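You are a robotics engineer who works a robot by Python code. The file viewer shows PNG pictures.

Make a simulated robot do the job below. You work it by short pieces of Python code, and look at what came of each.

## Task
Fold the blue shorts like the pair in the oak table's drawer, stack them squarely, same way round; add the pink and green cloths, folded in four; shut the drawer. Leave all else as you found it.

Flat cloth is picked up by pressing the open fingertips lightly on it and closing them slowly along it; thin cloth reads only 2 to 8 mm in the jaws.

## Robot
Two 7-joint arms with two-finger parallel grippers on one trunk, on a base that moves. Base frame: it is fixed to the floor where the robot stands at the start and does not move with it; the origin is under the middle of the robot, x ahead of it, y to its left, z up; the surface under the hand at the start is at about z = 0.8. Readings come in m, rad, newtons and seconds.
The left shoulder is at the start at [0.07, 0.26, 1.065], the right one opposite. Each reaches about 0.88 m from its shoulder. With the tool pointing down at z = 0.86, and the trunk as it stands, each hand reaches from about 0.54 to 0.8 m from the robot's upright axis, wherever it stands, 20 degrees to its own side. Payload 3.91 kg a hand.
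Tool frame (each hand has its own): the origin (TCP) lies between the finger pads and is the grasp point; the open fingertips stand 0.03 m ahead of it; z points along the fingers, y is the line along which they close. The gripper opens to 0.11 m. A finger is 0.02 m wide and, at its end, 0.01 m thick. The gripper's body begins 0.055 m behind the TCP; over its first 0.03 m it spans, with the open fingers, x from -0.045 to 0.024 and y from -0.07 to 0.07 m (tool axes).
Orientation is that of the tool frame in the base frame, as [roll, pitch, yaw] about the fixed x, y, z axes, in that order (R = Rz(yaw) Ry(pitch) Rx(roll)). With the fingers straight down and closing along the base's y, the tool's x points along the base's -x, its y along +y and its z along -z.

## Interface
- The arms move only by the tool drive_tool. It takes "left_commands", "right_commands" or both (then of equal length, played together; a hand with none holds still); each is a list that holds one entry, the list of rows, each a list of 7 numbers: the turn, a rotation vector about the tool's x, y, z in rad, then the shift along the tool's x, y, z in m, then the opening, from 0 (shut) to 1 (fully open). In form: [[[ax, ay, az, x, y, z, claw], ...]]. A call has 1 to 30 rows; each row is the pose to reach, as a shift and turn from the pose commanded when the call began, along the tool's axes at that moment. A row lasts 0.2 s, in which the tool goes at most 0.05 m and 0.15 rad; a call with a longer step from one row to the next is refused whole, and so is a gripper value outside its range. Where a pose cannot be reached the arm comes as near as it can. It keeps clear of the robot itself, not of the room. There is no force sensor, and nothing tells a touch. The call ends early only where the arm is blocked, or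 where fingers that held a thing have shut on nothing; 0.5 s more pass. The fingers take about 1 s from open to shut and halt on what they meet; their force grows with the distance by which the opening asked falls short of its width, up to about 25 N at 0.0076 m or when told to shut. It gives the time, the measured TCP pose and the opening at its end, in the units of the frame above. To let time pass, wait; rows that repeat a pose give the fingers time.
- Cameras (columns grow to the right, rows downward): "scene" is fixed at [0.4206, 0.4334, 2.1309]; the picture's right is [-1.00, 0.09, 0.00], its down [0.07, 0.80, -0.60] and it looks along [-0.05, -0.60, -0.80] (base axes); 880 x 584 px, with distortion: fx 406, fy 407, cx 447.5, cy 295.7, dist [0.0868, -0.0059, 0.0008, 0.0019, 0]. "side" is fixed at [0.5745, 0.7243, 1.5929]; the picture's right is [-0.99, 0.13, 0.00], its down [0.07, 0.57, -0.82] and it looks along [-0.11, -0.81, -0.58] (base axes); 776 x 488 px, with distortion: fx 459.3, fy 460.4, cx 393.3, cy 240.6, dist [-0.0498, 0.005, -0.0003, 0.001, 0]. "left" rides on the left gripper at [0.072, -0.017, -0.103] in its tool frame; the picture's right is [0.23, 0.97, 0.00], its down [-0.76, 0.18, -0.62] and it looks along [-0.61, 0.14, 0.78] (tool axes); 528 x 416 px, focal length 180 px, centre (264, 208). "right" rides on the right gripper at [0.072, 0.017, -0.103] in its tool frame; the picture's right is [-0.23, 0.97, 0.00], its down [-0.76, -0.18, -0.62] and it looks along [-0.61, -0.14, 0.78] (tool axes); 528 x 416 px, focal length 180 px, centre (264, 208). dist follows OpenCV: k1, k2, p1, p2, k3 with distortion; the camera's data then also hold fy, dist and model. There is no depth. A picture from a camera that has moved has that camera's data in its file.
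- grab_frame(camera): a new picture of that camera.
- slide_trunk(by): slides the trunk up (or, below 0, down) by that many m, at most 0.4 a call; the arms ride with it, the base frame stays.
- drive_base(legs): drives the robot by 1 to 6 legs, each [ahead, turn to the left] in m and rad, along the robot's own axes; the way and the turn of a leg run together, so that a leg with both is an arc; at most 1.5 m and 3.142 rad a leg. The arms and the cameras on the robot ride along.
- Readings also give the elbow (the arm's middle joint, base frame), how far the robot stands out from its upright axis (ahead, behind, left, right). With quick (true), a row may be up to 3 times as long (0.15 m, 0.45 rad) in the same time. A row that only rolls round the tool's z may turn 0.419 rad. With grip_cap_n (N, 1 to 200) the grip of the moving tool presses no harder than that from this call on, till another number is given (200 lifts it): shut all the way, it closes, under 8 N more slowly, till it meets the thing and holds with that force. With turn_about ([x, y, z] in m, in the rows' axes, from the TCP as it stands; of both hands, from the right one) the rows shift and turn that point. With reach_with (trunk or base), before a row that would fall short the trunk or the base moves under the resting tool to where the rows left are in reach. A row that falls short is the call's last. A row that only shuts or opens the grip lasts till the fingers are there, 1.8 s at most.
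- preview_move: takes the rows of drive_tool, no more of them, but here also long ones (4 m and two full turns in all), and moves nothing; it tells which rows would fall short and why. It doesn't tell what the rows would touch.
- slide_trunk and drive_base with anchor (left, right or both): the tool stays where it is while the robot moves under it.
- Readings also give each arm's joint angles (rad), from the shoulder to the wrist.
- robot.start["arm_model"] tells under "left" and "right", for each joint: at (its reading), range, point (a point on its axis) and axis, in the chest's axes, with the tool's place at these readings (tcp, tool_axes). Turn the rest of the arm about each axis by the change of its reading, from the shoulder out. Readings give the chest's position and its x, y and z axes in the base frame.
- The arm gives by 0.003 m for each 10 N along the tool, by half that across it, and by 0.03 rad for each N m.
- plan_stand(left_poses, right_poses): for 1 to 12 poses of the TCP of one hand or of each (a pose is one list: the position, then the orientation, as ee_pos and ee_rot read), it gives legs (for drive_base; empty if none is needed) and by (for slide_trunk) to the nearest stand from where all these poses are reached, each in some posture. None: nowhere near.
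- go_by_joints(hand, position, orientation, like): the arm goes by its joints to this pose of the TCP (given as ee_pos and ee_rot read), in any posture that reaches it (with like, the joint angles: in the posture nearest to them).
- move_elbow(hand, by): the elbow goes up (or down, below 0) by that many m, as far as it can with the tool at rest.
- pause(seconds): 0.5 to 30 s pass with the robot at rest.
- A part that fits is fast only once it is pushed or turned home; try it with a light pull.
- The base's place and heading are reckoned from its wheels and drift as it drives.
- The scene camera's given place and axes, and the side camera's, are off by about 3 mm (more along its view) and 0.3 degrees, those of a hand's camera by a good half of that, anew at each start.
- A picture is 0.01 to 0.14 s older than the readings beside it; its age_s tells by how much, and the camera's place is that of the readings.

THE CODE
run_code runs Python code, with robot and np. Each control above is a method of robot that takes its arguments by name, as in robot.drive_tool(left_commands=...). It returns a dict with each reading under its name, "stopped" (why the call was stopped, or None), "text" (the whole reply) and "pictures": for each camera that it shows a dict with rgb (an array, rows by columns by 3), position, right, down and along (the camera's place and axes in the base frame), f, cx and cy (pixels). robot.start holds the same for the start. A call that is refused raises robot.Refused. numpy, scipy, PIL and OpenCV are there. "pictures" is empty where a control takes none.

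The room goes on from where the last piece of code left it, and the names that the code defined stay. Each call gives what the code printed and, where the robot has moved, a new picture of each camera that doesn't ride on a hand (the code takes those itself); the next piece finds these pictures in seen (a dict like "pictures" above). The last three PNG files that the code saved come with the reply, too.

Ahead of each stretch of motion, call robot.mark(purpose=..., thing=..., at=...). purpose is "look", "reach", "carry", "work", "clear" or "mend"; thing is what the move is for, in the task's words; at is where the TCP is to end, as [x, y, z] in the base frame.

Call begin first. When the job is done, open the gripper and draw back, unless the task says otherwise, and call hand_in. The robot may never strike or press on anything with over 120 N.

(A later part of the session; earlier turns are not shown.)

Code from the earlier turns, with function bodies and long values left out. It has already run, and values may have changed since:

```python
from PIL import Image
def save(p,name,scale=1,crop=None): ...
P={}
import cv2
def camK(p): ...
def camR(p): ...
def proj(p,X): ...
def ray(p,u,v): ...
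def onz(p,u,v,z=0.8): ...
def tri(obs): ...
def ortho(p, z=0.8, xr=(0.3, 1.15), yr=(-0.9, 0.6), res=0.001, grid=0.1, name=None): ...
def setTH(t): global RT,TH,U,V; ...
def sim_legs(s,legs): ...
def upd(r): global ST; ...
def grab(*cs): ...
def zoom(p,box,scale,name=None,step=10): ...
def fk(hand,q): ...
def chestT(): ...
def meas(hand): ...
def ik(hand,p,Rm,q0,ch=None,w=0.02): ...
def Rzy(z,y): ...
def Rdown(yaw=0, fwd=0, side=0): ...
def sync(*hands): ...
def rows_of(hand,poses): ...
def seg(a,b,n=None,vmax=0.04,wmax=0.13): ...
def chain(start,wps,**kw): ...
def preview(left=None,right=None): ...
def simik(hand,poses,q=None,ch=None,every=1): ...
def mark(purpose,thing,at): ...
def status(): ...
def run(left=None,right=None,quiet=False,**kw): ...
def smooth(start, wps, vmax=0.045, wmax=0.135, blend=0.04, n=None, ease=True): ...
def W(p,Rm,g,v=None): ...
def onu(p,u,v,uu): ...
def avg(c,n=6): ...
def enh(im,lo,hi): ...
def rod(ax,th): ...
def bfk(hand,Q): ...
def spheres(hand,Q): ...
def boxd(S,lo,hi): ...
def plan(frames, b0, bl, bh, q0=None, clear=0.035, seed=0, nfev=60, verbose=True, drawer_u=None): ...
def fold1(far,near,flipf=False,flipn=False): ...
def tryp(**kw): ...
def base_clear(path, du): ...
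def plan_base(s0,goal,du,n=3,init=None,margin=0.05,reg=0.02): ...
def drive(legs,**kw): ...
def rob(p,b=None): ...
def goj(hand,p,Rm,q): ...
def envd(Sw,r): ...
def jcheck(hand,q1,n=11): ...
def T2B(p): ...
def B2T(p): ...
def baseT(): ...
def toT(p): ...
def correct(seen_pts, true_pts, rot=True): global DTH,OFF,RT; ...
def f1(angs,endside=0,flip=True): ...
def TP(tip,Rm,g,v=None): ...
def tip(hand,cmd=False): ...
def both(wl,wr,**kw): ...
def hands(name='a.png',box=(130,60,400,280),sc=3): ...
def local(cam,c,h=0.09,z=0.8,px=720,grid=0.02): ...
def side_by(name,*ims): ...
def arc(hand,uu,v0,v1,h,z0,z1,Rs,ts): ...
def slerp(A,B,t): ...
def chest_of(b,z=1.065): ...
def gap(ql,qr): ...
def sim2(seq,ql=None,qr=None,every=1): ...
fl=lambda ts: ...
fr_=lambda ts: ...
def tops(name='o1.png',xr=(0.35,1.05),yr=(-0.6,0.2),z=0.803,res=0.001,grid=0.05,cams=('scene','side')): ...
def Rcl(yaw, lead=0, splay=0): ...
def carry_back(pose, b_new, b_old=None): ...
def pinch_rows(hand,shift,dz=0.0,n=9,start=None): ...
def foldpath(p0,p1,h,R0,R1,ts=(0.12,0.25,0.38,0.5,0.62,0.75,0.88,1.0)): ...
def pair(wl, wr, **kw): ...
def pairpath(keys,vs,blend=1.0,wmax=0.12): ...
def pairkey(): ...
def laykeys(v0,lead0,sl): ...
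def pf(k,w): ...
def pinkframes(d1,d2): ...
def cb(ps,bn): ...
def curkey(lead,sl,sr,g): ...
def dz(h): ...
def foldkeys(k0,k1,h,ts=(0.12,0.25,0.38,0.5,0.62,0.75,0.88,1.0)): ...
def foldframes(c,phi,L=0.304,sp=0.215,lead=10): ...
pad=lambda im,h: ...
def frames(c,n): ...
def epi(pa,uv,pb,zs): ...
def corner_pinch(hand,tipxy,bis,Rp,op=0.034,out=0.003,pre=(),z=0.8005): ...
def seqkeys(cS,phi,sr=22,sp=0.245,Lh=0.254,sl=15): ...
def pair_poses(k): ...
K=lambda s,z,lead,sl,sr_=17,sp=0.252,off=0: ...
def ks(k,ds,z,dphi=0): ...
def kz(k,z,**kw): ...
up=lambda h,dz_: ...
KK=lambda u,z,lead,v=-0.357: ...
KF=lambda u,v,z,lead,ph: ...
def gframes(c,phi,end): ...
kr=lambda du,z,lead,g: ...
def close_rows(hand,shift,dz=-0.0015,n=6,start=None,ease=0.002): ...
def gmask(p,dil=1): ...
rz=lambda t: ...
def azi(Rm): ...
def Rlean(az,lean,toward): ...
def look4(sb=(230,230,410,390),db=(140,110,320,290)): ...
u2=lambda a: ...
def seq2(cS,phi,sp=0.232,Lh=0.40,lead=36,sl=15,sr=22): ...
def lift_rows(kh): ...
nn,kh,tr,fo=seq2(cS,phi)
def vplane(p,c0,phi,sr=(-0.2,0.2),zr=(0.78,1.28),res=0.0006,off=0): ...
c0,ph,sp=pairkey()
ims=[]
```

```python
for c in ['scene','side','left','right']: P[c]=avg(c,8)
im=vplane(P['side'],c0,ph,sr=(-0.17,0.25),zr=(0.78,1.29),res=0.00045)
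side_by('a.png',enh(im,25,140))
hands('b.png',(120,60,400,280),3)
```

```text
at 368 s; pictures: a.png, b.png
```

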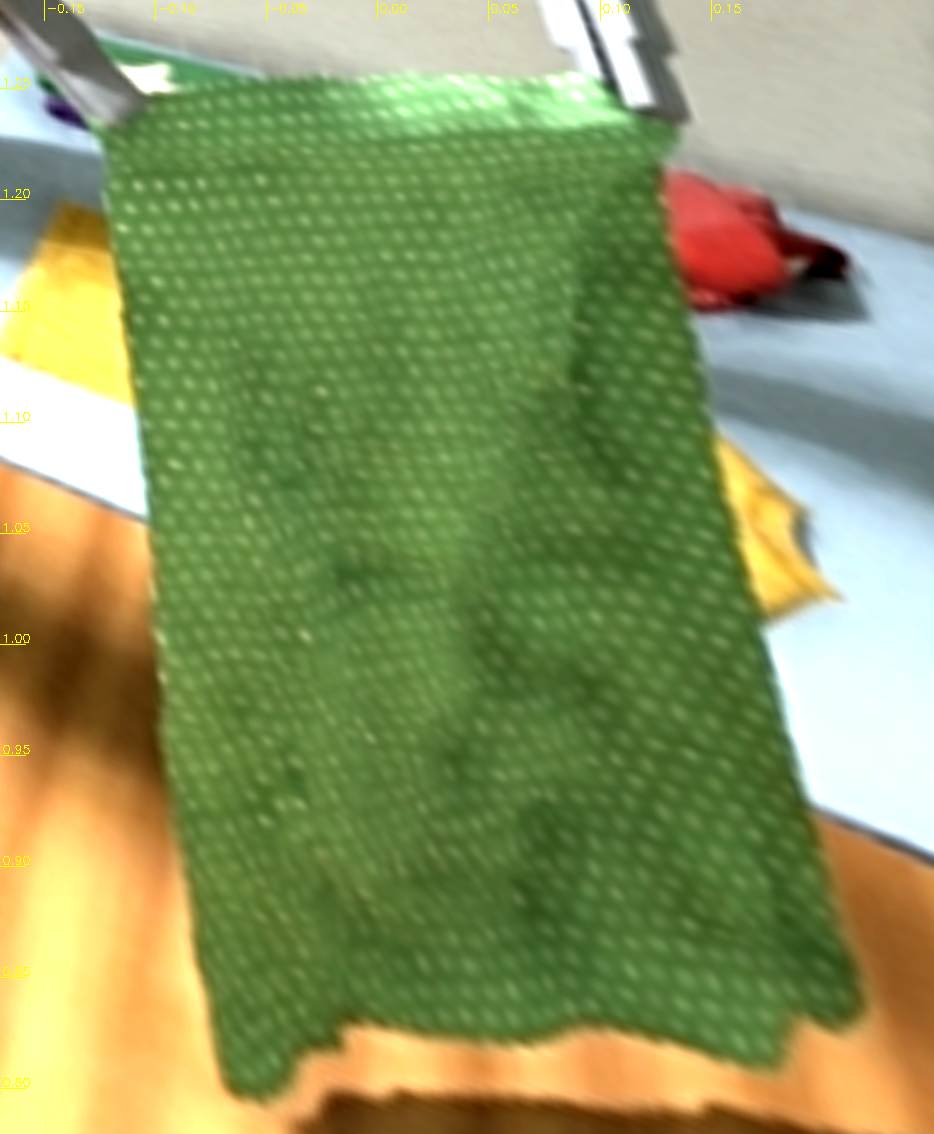

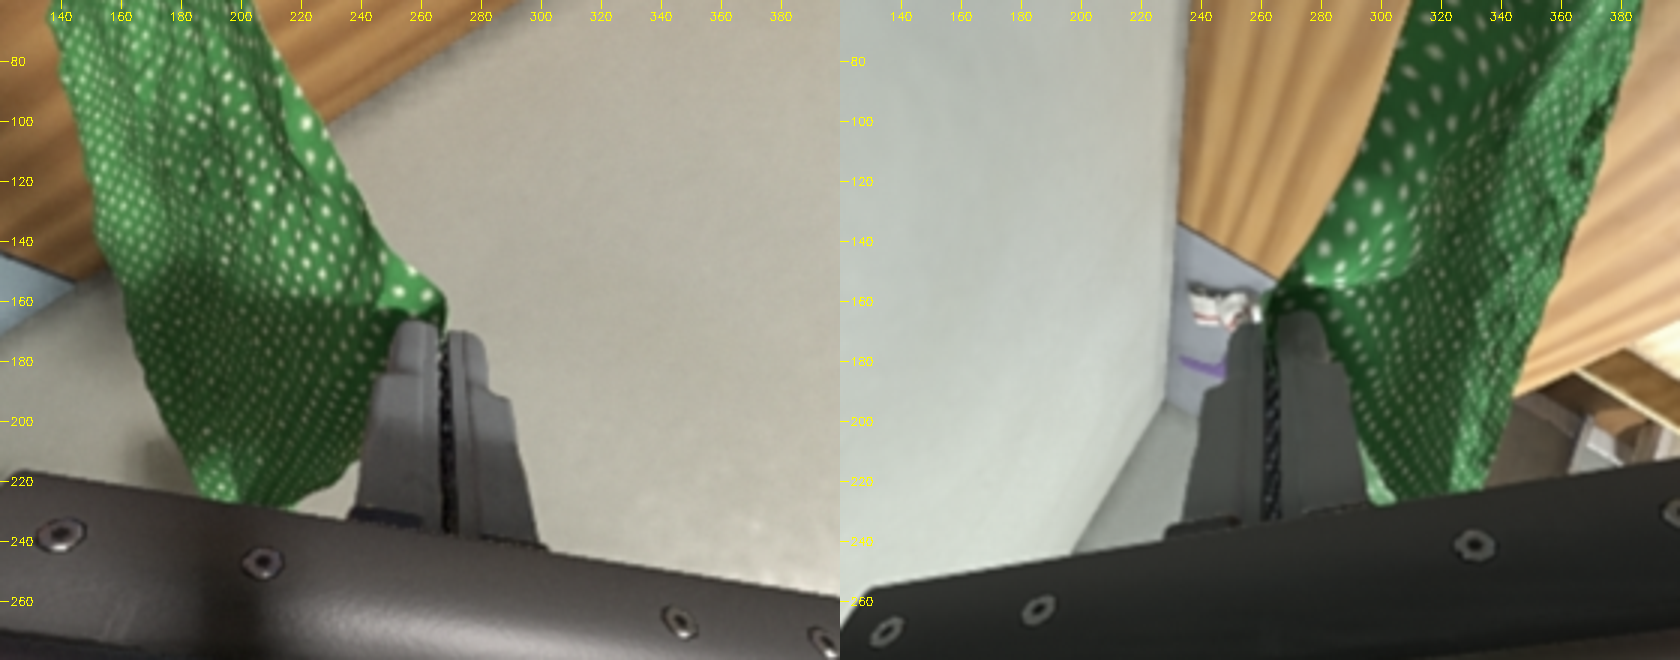

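```python
phi=-48; dd=u2(phi); n3=u2(phi+90); cS2=np.r_[0.63,-0.54,0]+0.03*dd; sp=0.234
def KG(s,h,lead,sl,sr,lat=0): 
    c=cS2+s*n3+lat*dd; return [c[0],c[1],0.80+h,phi,lead,sl,sr,sp,0]
keys=[kh,KG(0.10,0.408,33,29,22,-0.005),KG(0.03,0.362,27,24,22),KG(-0.06,0.28,18,18,21),KG(-0.185,0.152,6,14,20)]
a,b_=pairpath(keys,[0.018,0.03,0.035,0.035])
def tilt(a,b_,vec,n_in=4):
    for i,(x,y) in enumerate(zip(a,b_)):
        f=min(1,(i+1)/n_in); f=f*f*(3-2*f); x[0]=x[0]+f*np.array(vec)/2; y[0]=y[0]-f*np.array(vec)/2
tilt(a,b_,[0,0,0.024])
tryp(left=a,right=b_)
```

```text
16 every row is in reach
at 368 s; pictures: scene, side
```

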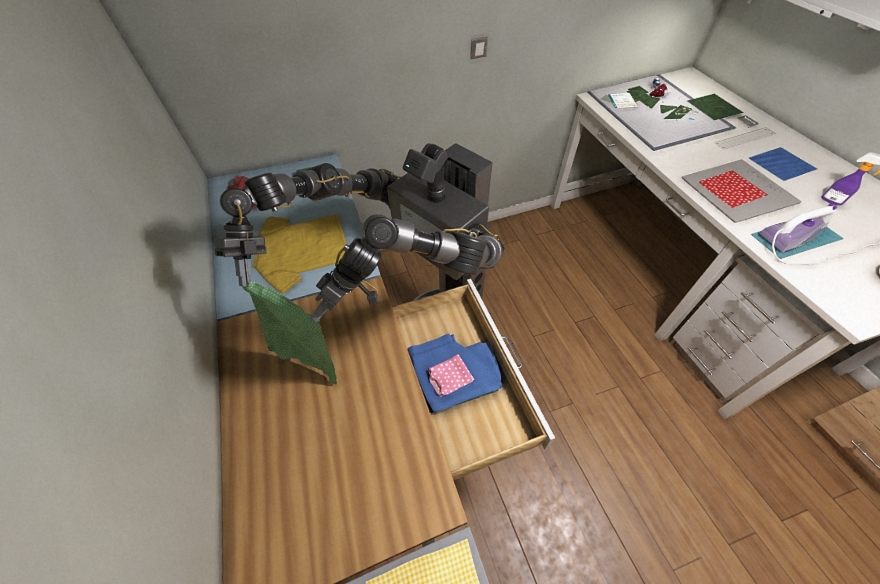

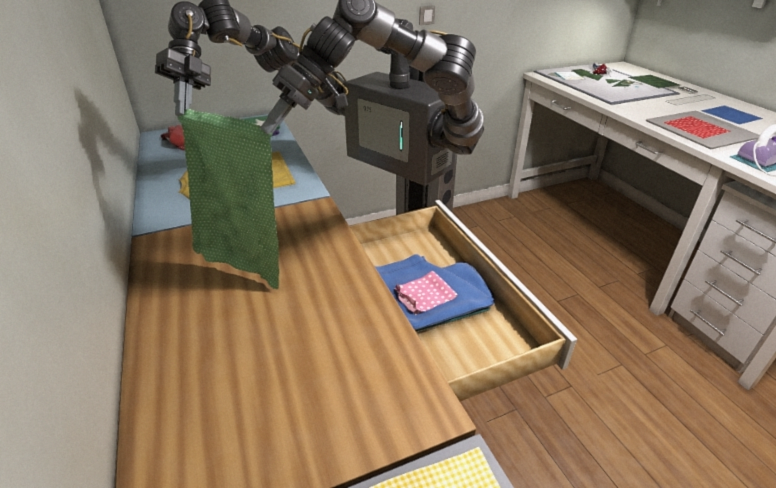

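```python
mark('work','green cloth',a[-1][0]); run(left=a,right=b_)
for c in ['scene','side','left','right']: P[c]=avg(c,3)
side_by('c.png',*[ortho(toT(P[c]),z=0.803,xr=(0.38,0.88),yr=(-0.83,-0.3),res=0.0006,grid=0.05) for c in ('scene','side')])
Image.fromarray(np.hstack([np.array(Image.fromarray(P[h]['rgb'][:300]).resize((950,540),Image.BICUBIC)) for h in ['left','right']])).save('b.png')
```

```text
left p=[ 0.4263 -0.5952  0.9952] dp=[-0.0008  0.0007 -0.    ] drot=[-0.003 -0.002  0.001] open=0.0015 q=[ 2.22  0.36 -1.65  2.26 -1.13  0.33  2.28]
right p=[ 0.5942 -0.7817  0.972 ] dp=[-0.0012  0.001   0.0007] drot=[-0.002 -0.001  0.001] open=0.0019 q=[ 2.18  0.69 -1.9   2.09 -1.    0.47  1.31]
t=371.3 base=[ 0.108 -0.847  0.48 ] chest z=1.064 stopped=None
at 372 s; pictures: scene, side, c.png, b.png
```

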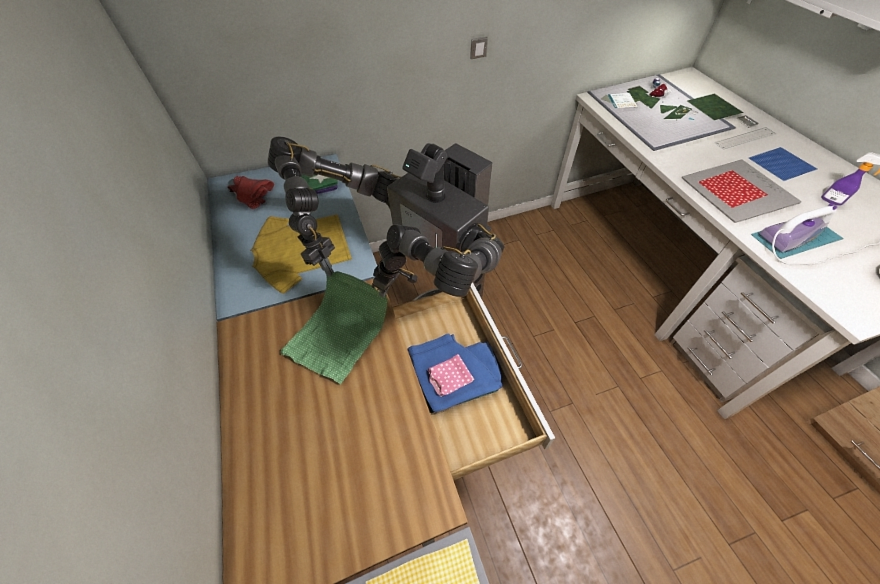

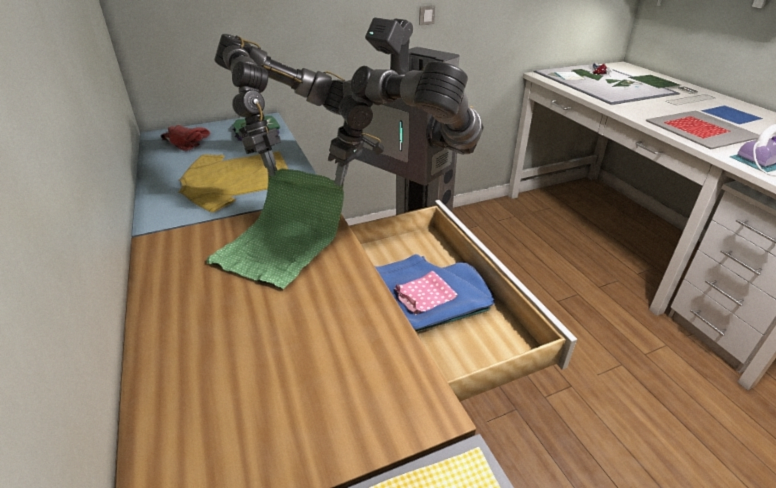

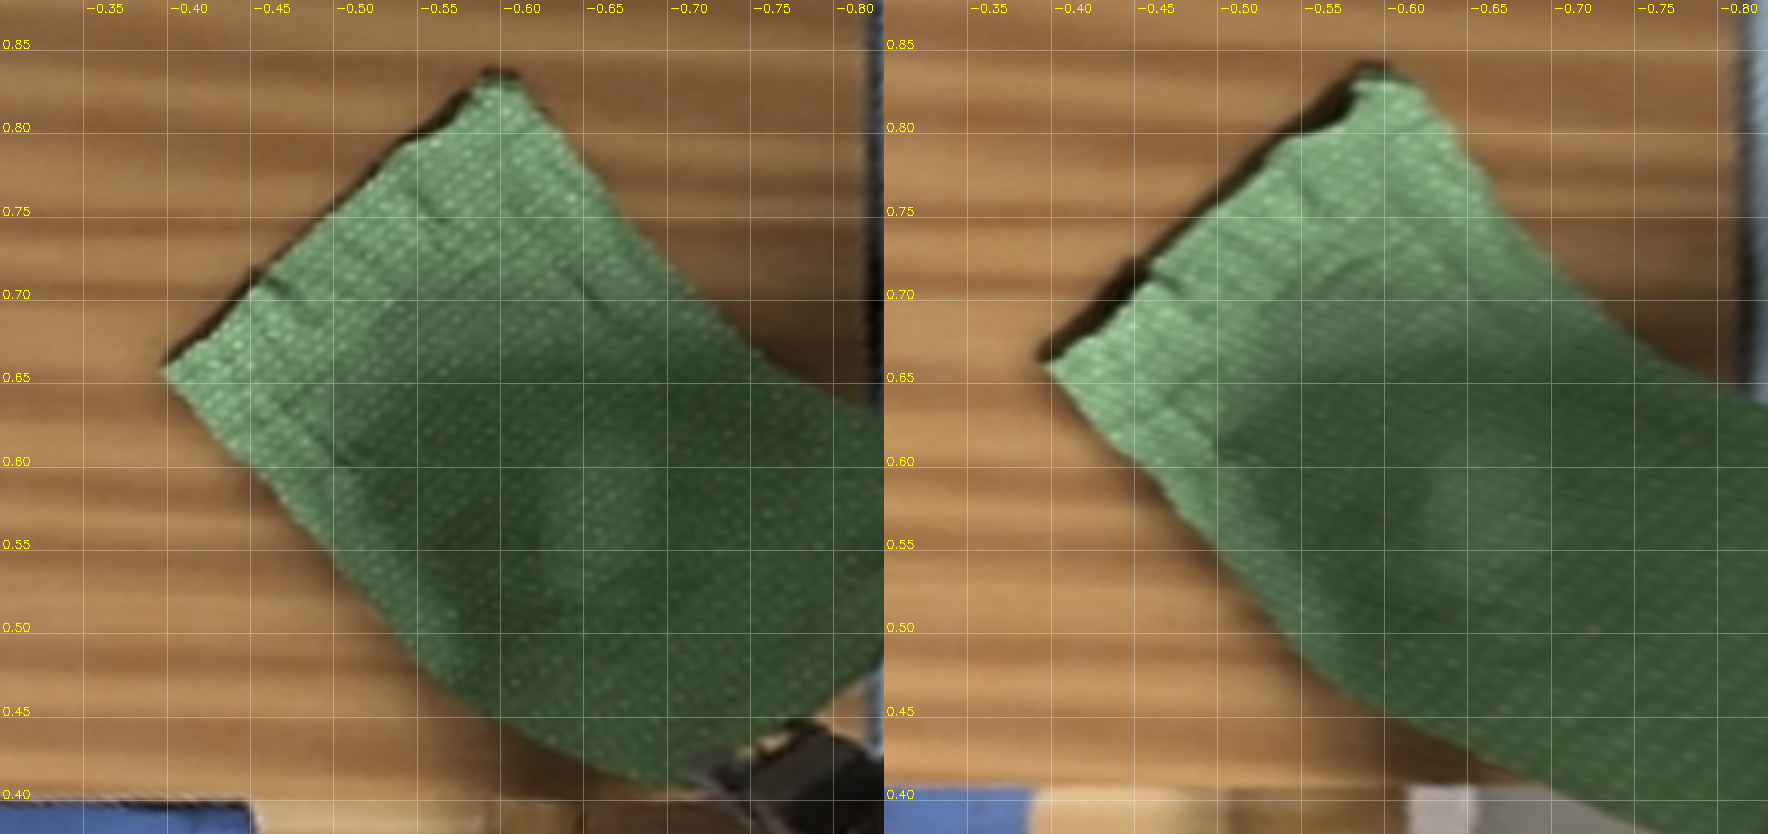

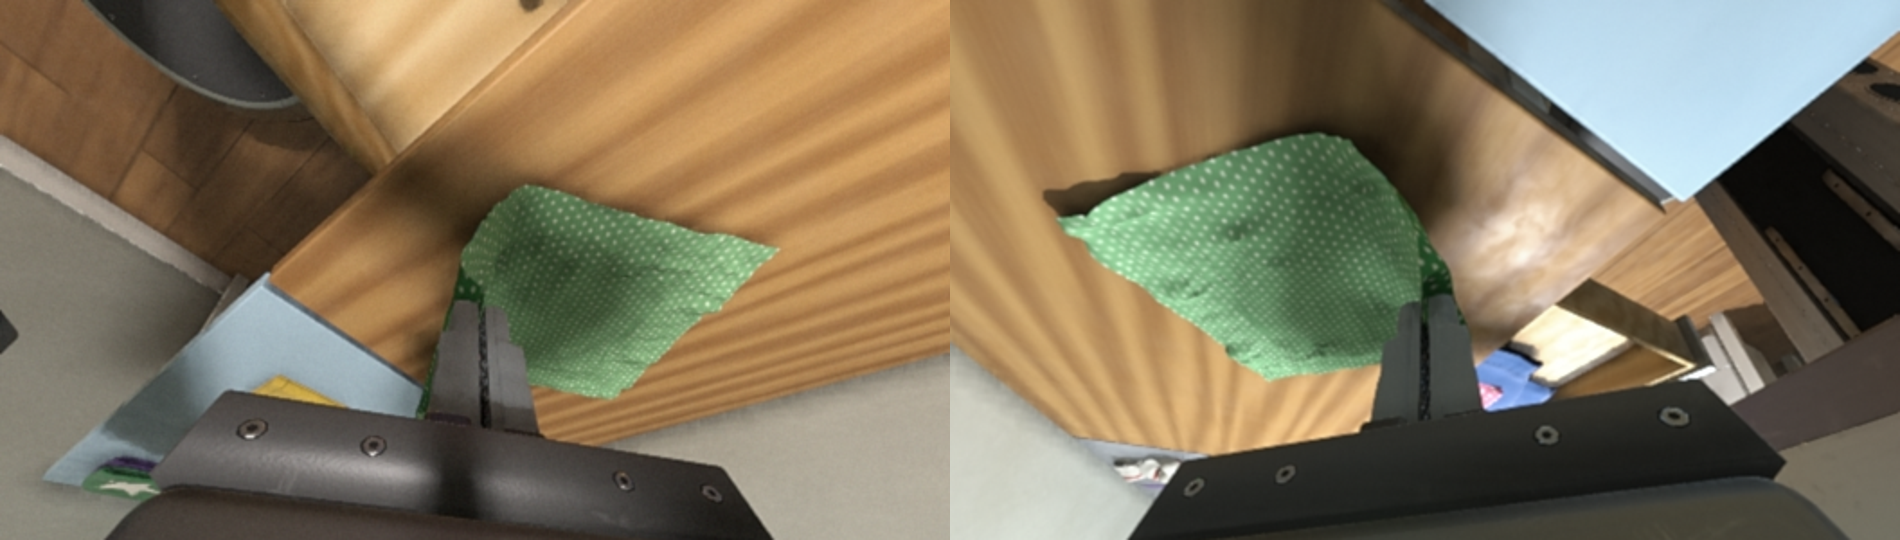

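```python
keys=[KG(-0.185,0.152,6,14,20),KG(-0.10,0.158,10,15,20,0.008),KG(-0.02,0.135,14,17,21,0.014),KG(0.045,0.08,17,19,22,0.016),KG(0.078,0.028,18,21,22,0.016)]
a,b_=pairpath(keys,[0.035,0.035,0.032,0.022])
for i,(x,y) in enumerate(zip(a,b_)):
    f=(i+1)/len(a); f=f*f*(3-2*f); vec=np.array([0,0,0.024])*(1-f)+n3*0.014*f; x[0]=x[0]+vec/2; y[0]=y[0]-vec/2
if tryp(left=a,right=b_):
    mark('work','green cloth',a[-1][0]); run(left=a,right=b_)
for c in ['scene','side','left','right']: P[c]=avg(c,3)
side_by('c.png',*[ortho(toT(P[c]),z=0.806,xr=(0.38,0.88),yr=(-0.83,-0.3),res=0.0006,grid=0.05) for c in ('scene','side')])
hands('b.png',(110,40,420,280),3)
```

```text
13 every row is in reach
left p=[ 0.6318 -0.4282  0.8586] dp=[-0.0001  0.0007  0.0006] drot=[-0.002  0.     0.   ] open=0.0015 q=[ 1.84  0.38 -1.96  1.53 -0.89 -0.    1.5 ]
right p=[ 0.7909 -0.6264  0.8582] dp=[-0.0012  0.0013  0.0002] drot=[-0.002 -0.     0.002] open=0.0019 q=[ 1.8   0.3  -2.05  1.12 -0.76  0.46  0.86]
t=374.5 base=[ 0.108 -0.847  0.48 ] chest z=1.065 stopped=None
at 375 s; pictures: scene, side, c.png, b.png
```

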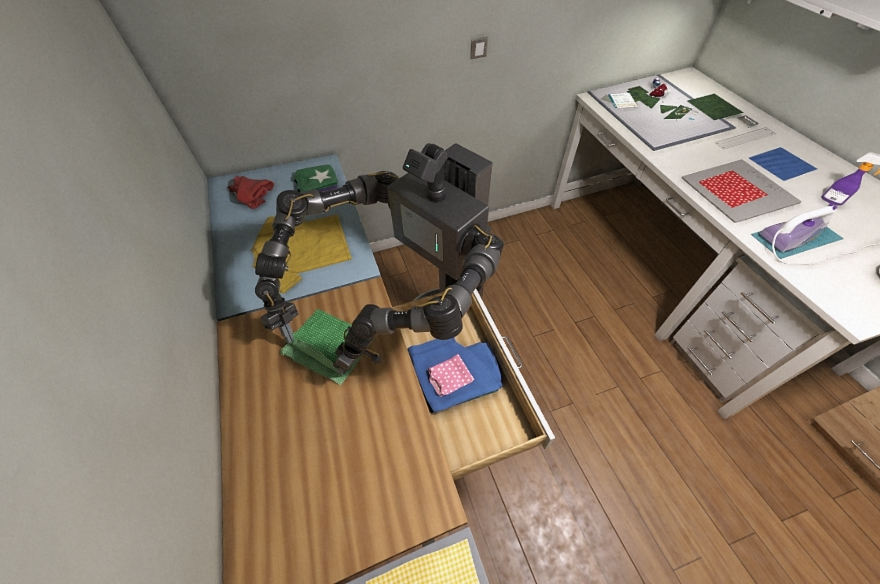

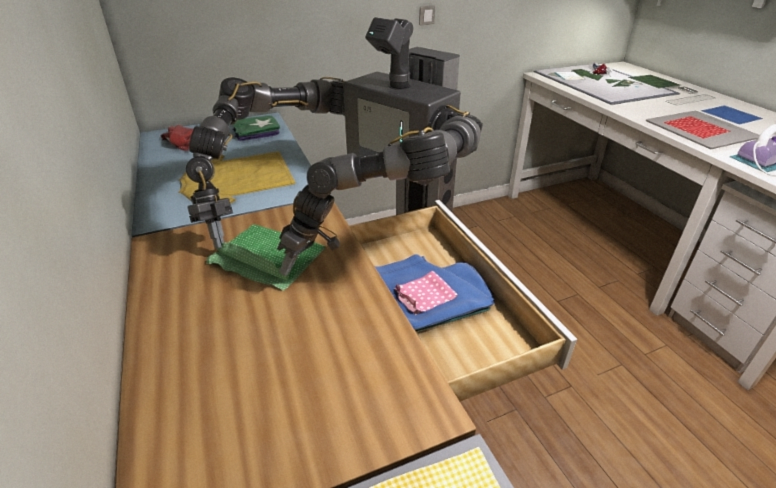

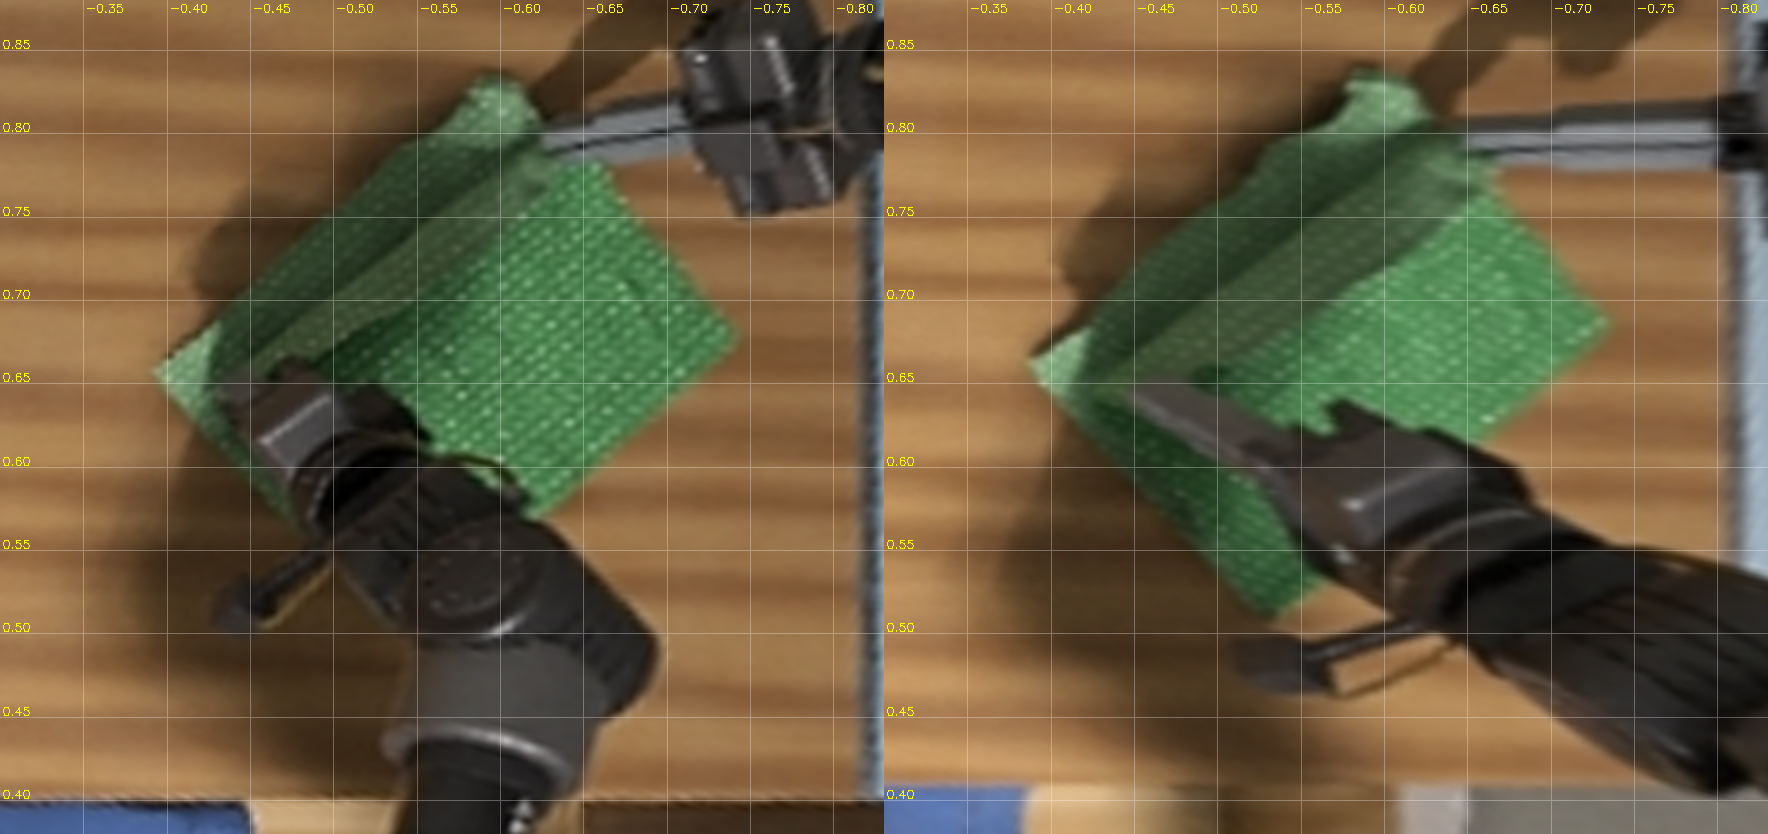

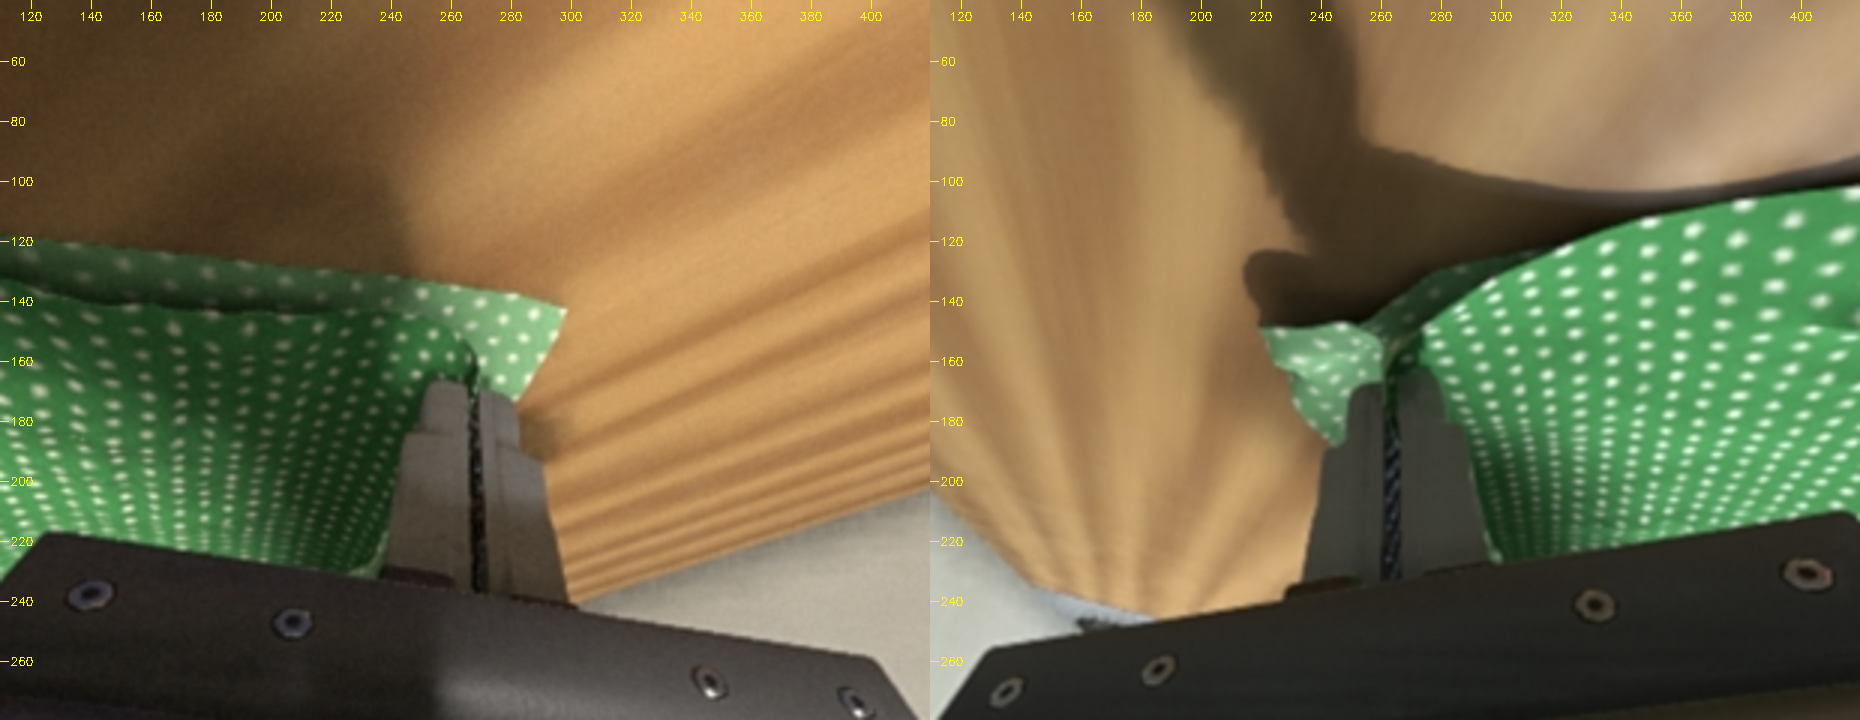

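```python
def sl_(X): X=np.array(X); return np.round([(X-cS2)@n3,(X-cS2)@dd,X[2]],3)
pl,pr=toT(P['left']),toT(P['right'])
print('lower L',[sl_(onz(pl,*q,0.803)) for q in [(298,142),(200,127),(120,119)]])
for z in (0.808,0.815): print('upper L',z,[sl_(onz(pl,*q,z)) for q in [(250,144),(200,144),(120,133)]])
print('lower R',[sl_(onz(pr,*q,0.806)) for q in [(220,149),(255,147),(290,128)]])
for z in (0.81,0.82): print('upper R',z,[sl_(onz(pr,*q,z)) for q in [(280,145),(320,122),(400,103)]])
print(sl_(tip('left')),sl_(tip('right')))
Image.fromarray(np.hstack([np.array(Image.fromarray(P[h]['rgb'][:300]).resize((950,540),Image.BICUBIC)) for h in ['left','right']])).save('b.png')
side_by('a.png',zoom(P['side'],(195,210,335,300),8,None,10))
```

```text
lower L [array([ 0.12 , -0.118,  0.803]), array([ 0.036, -0.12 ,  0.803]), array([-0.011, -0.118,  0.803])]
upper L 0.808 [array([ 0.075, -0.114,  0.808]), array([ 0.036, -0.109,  0.808]), array([-0.013, -0.111,  0.808])]
upper L 0.815 [array([ 0.072, -0.12 ,  0.815]), array([ 0.036, -0.115,  0.815]), array([-0.01 , -0.117,  0.815])]
lower R [array([0.116, 0.146, 0.806]), array([0.082, 0.143, 0.806]), array([0.048, 0.157, 0.806])]
upper R 0.81 [array([0.058, 0.146, 0.81 ]), array([0.027, 0.162, 0.81 ]), array([-0.015,  0.166,  0.81 ])]
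upper R 0.82 [array([0.054, 0.155, 0.82 ]), array([0.026, 0.169, 0.82 ]), array([-0.013,  0.173,  0.82 ])]
[ 0.085 -0.102  0.832] [0.071 0.131 0.832]
at 375 s; pictures: b.png, a.png
```

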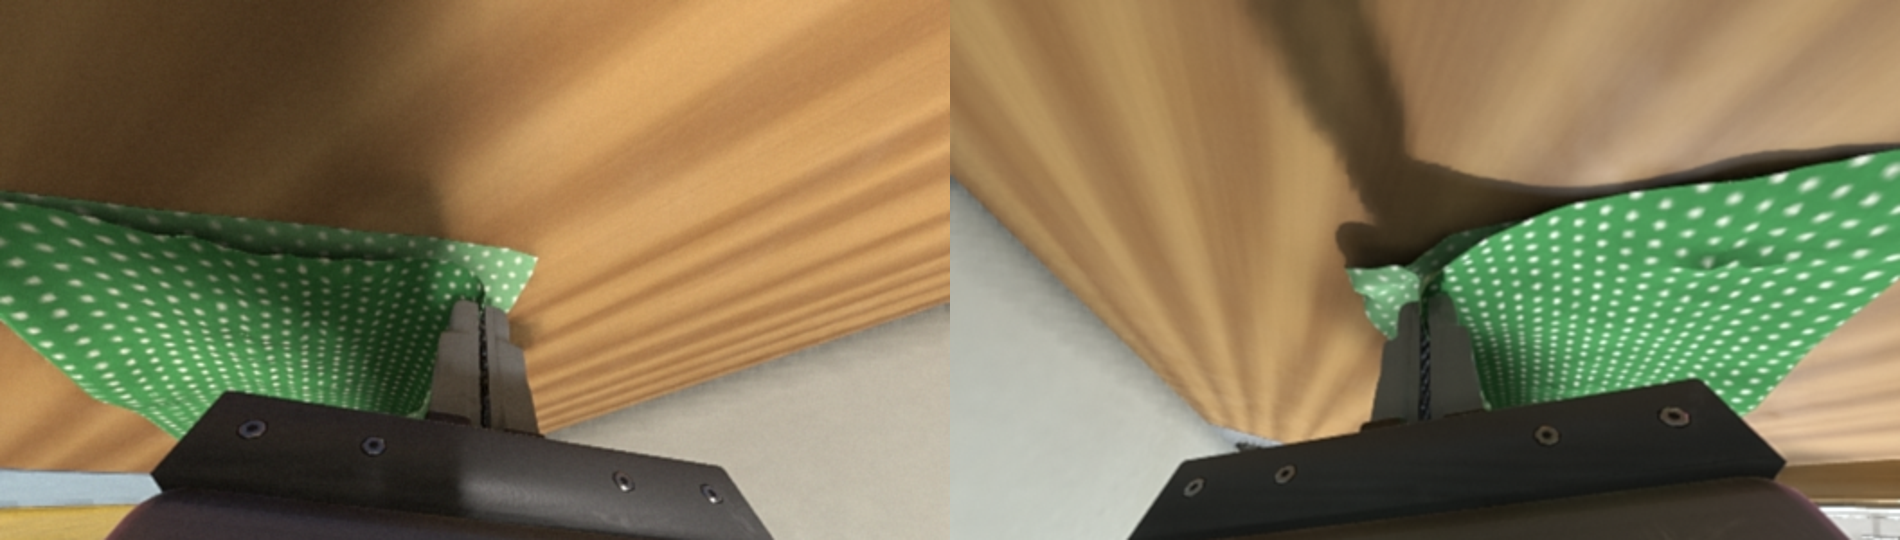

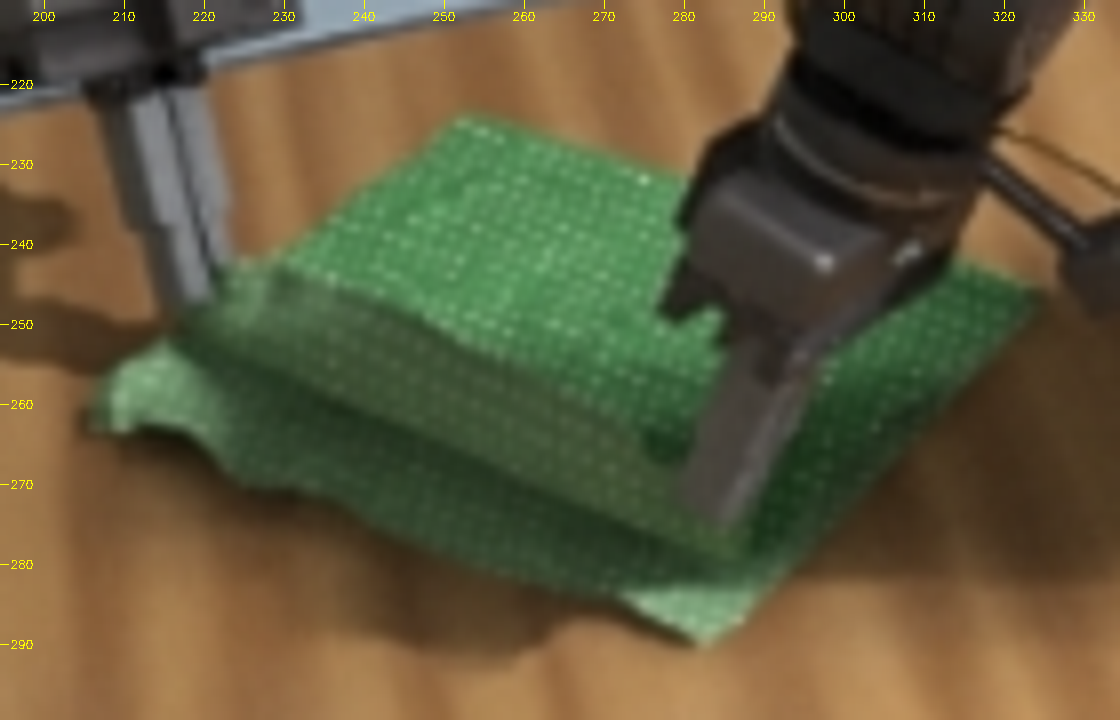

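```python
def PG(s,lat,h,lead,splay,hand,g,v=None):
    p=cS2+s*n3+lat*dd+[0,0,0.80+h+0.0095*abs(np.sin(np.radians(splay)))]
    Rm=Rdown(phi,splay,lead) if hand=='left' else Rdown(phi+180,splay,-lead)
    return TP(p,Rm,g,v)
for ld,srr in [(2,14),(6,14),(8,18)]:
    wl=[PG(0.096,-0.107,0.022,8,19,'left',0,0.012),PG(0.100,-0.108,0.012,0,18,'left',0,0.012)]
    wr=[PG(0.082,0.126,0.022,(18+ld)/2,(22+srr)/2,'right',0,0.012),PG(0.086,0.125,0.013,ld,srr,'right',0,0.012)]
    a,b_=both(wl,wr,blend=0.02)
    l1=PG(0.100,-0.108,0.012,0,18,'left',0.26); r1=PG(0.086,0.125,0.013,ld,srr,'right',0.26)
    wl2=[PG(0.136,-0.116,0.012,0,18,'left',0.26,0.015),PG(0.146,-0.125,0.06,4,15,'left',0.3,0.03)]
    wr2=[PG(0.128,0.133,0.014,ld+3,srr,'right',0.26,0.015),PG(0.138,0.142,0.06,ld+10,srr,'right',0.3,0.03)]
    a2=smooth(l1,wl2,blend=0.02,n=7); b2=smooth(r1,wr2,blend=0.02,n=7)
    print(ld,srr); ok=tryp(left=a+[l1]+a2,right=b_+[r1]+b2)
    if ok: break
```

```text
2 14
12 right hand would fall short: row 5, 6, 7, 8, 9, 10, 11, 12 (row 5: joint 3 at its end (1 is at the shoulder); short by 0.003 m and 0.017 rad; another posture of the arm reaches the last pose; with reach_with the robot looks for a place from which the rows are in reach)
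6 14
12 right hand would fall short: row 8, 9, 10 (row 8: joint 3 at its end (1 is at the shoulder); short by 0.009 m and 0.017 rad; another posture of the arm reaches the last pose; with reach_with the robot looks for a place from which the rows are in reach)
8 18
12 every row is in reach
at 375 s; pictures: scene, side
```

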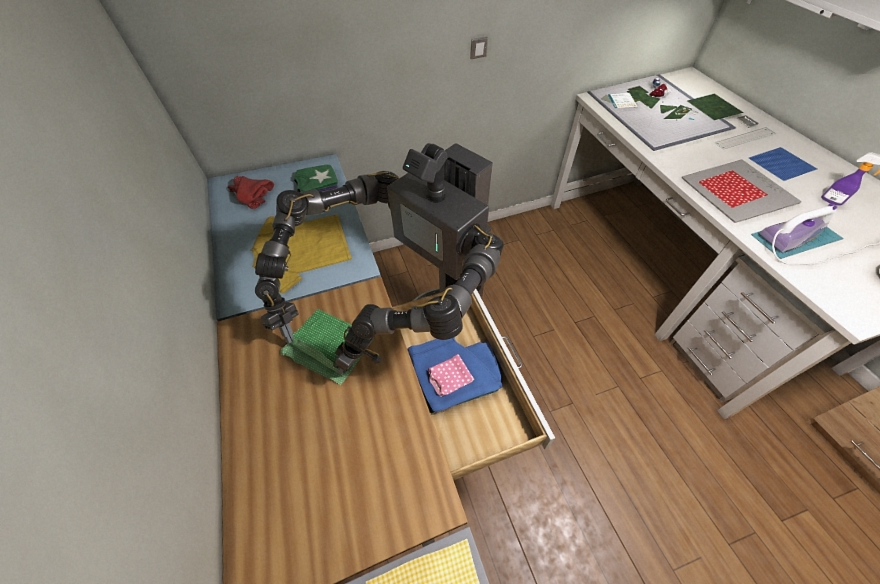

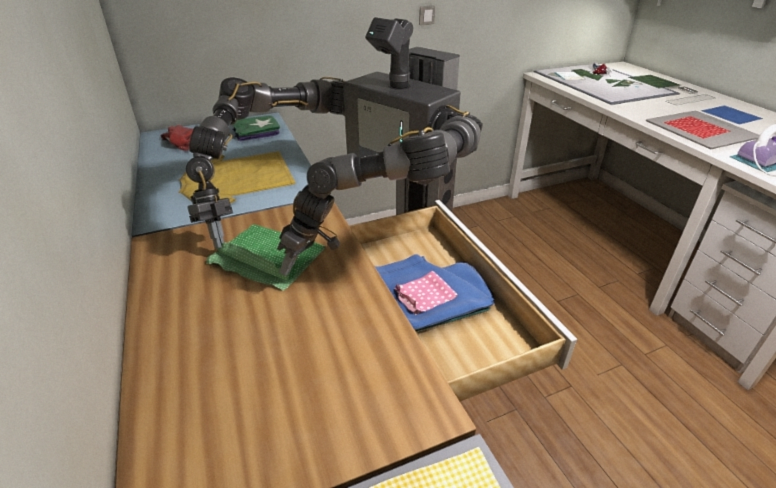

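```python
mark('work','green cloth',a[-1][0]); run(left=a,right=b_,quiet=True)
mark('clear','green cloth',a2[-1][0]); run(left=[l1]+a2,right=[r1]+b2)
for c in ['scene','side','left','right']: P[c]=avg(c,3)
side_by('c.png',*[ortho(toT(P[c]),z=0.806,xr=(0.42,0.88),yr=(-0.8,-0.33),res=0.00055,grid=0.05) for c in ('scene','side')])
Image.fromarray(np.hstack([np.array(Image.fromarray(P[h]['rgb'][:300]).resize((950,540),Image.BICUBIC)) for h in ['left','right']])).save('b.png')
```

```text
left p=[ 0.6673 -0.366   0.8914] dp=[-0.0009  0.0013  0.    ] drot=[-0.  0. -0.] open=0.0327 q=[ 1.87  0.13 -2.18  0.8  -1.04  0.69  1.1 ]
right p=[ 0.8458 -0.5873  0.8903] dp=[-0.0009  0.0009  0.0002] drot=[-0.002 -0.006  0.   ] open=0.0329 q=[ 1.78 -0.   -2.35  0.53 -0.71  0.87  0.81]
t=378.4 base=[ 0.108 -0.847  0.48 ] chest z=1.064 stopped=None
at 378 s; pictures: scene, side, c.png, b.png
```

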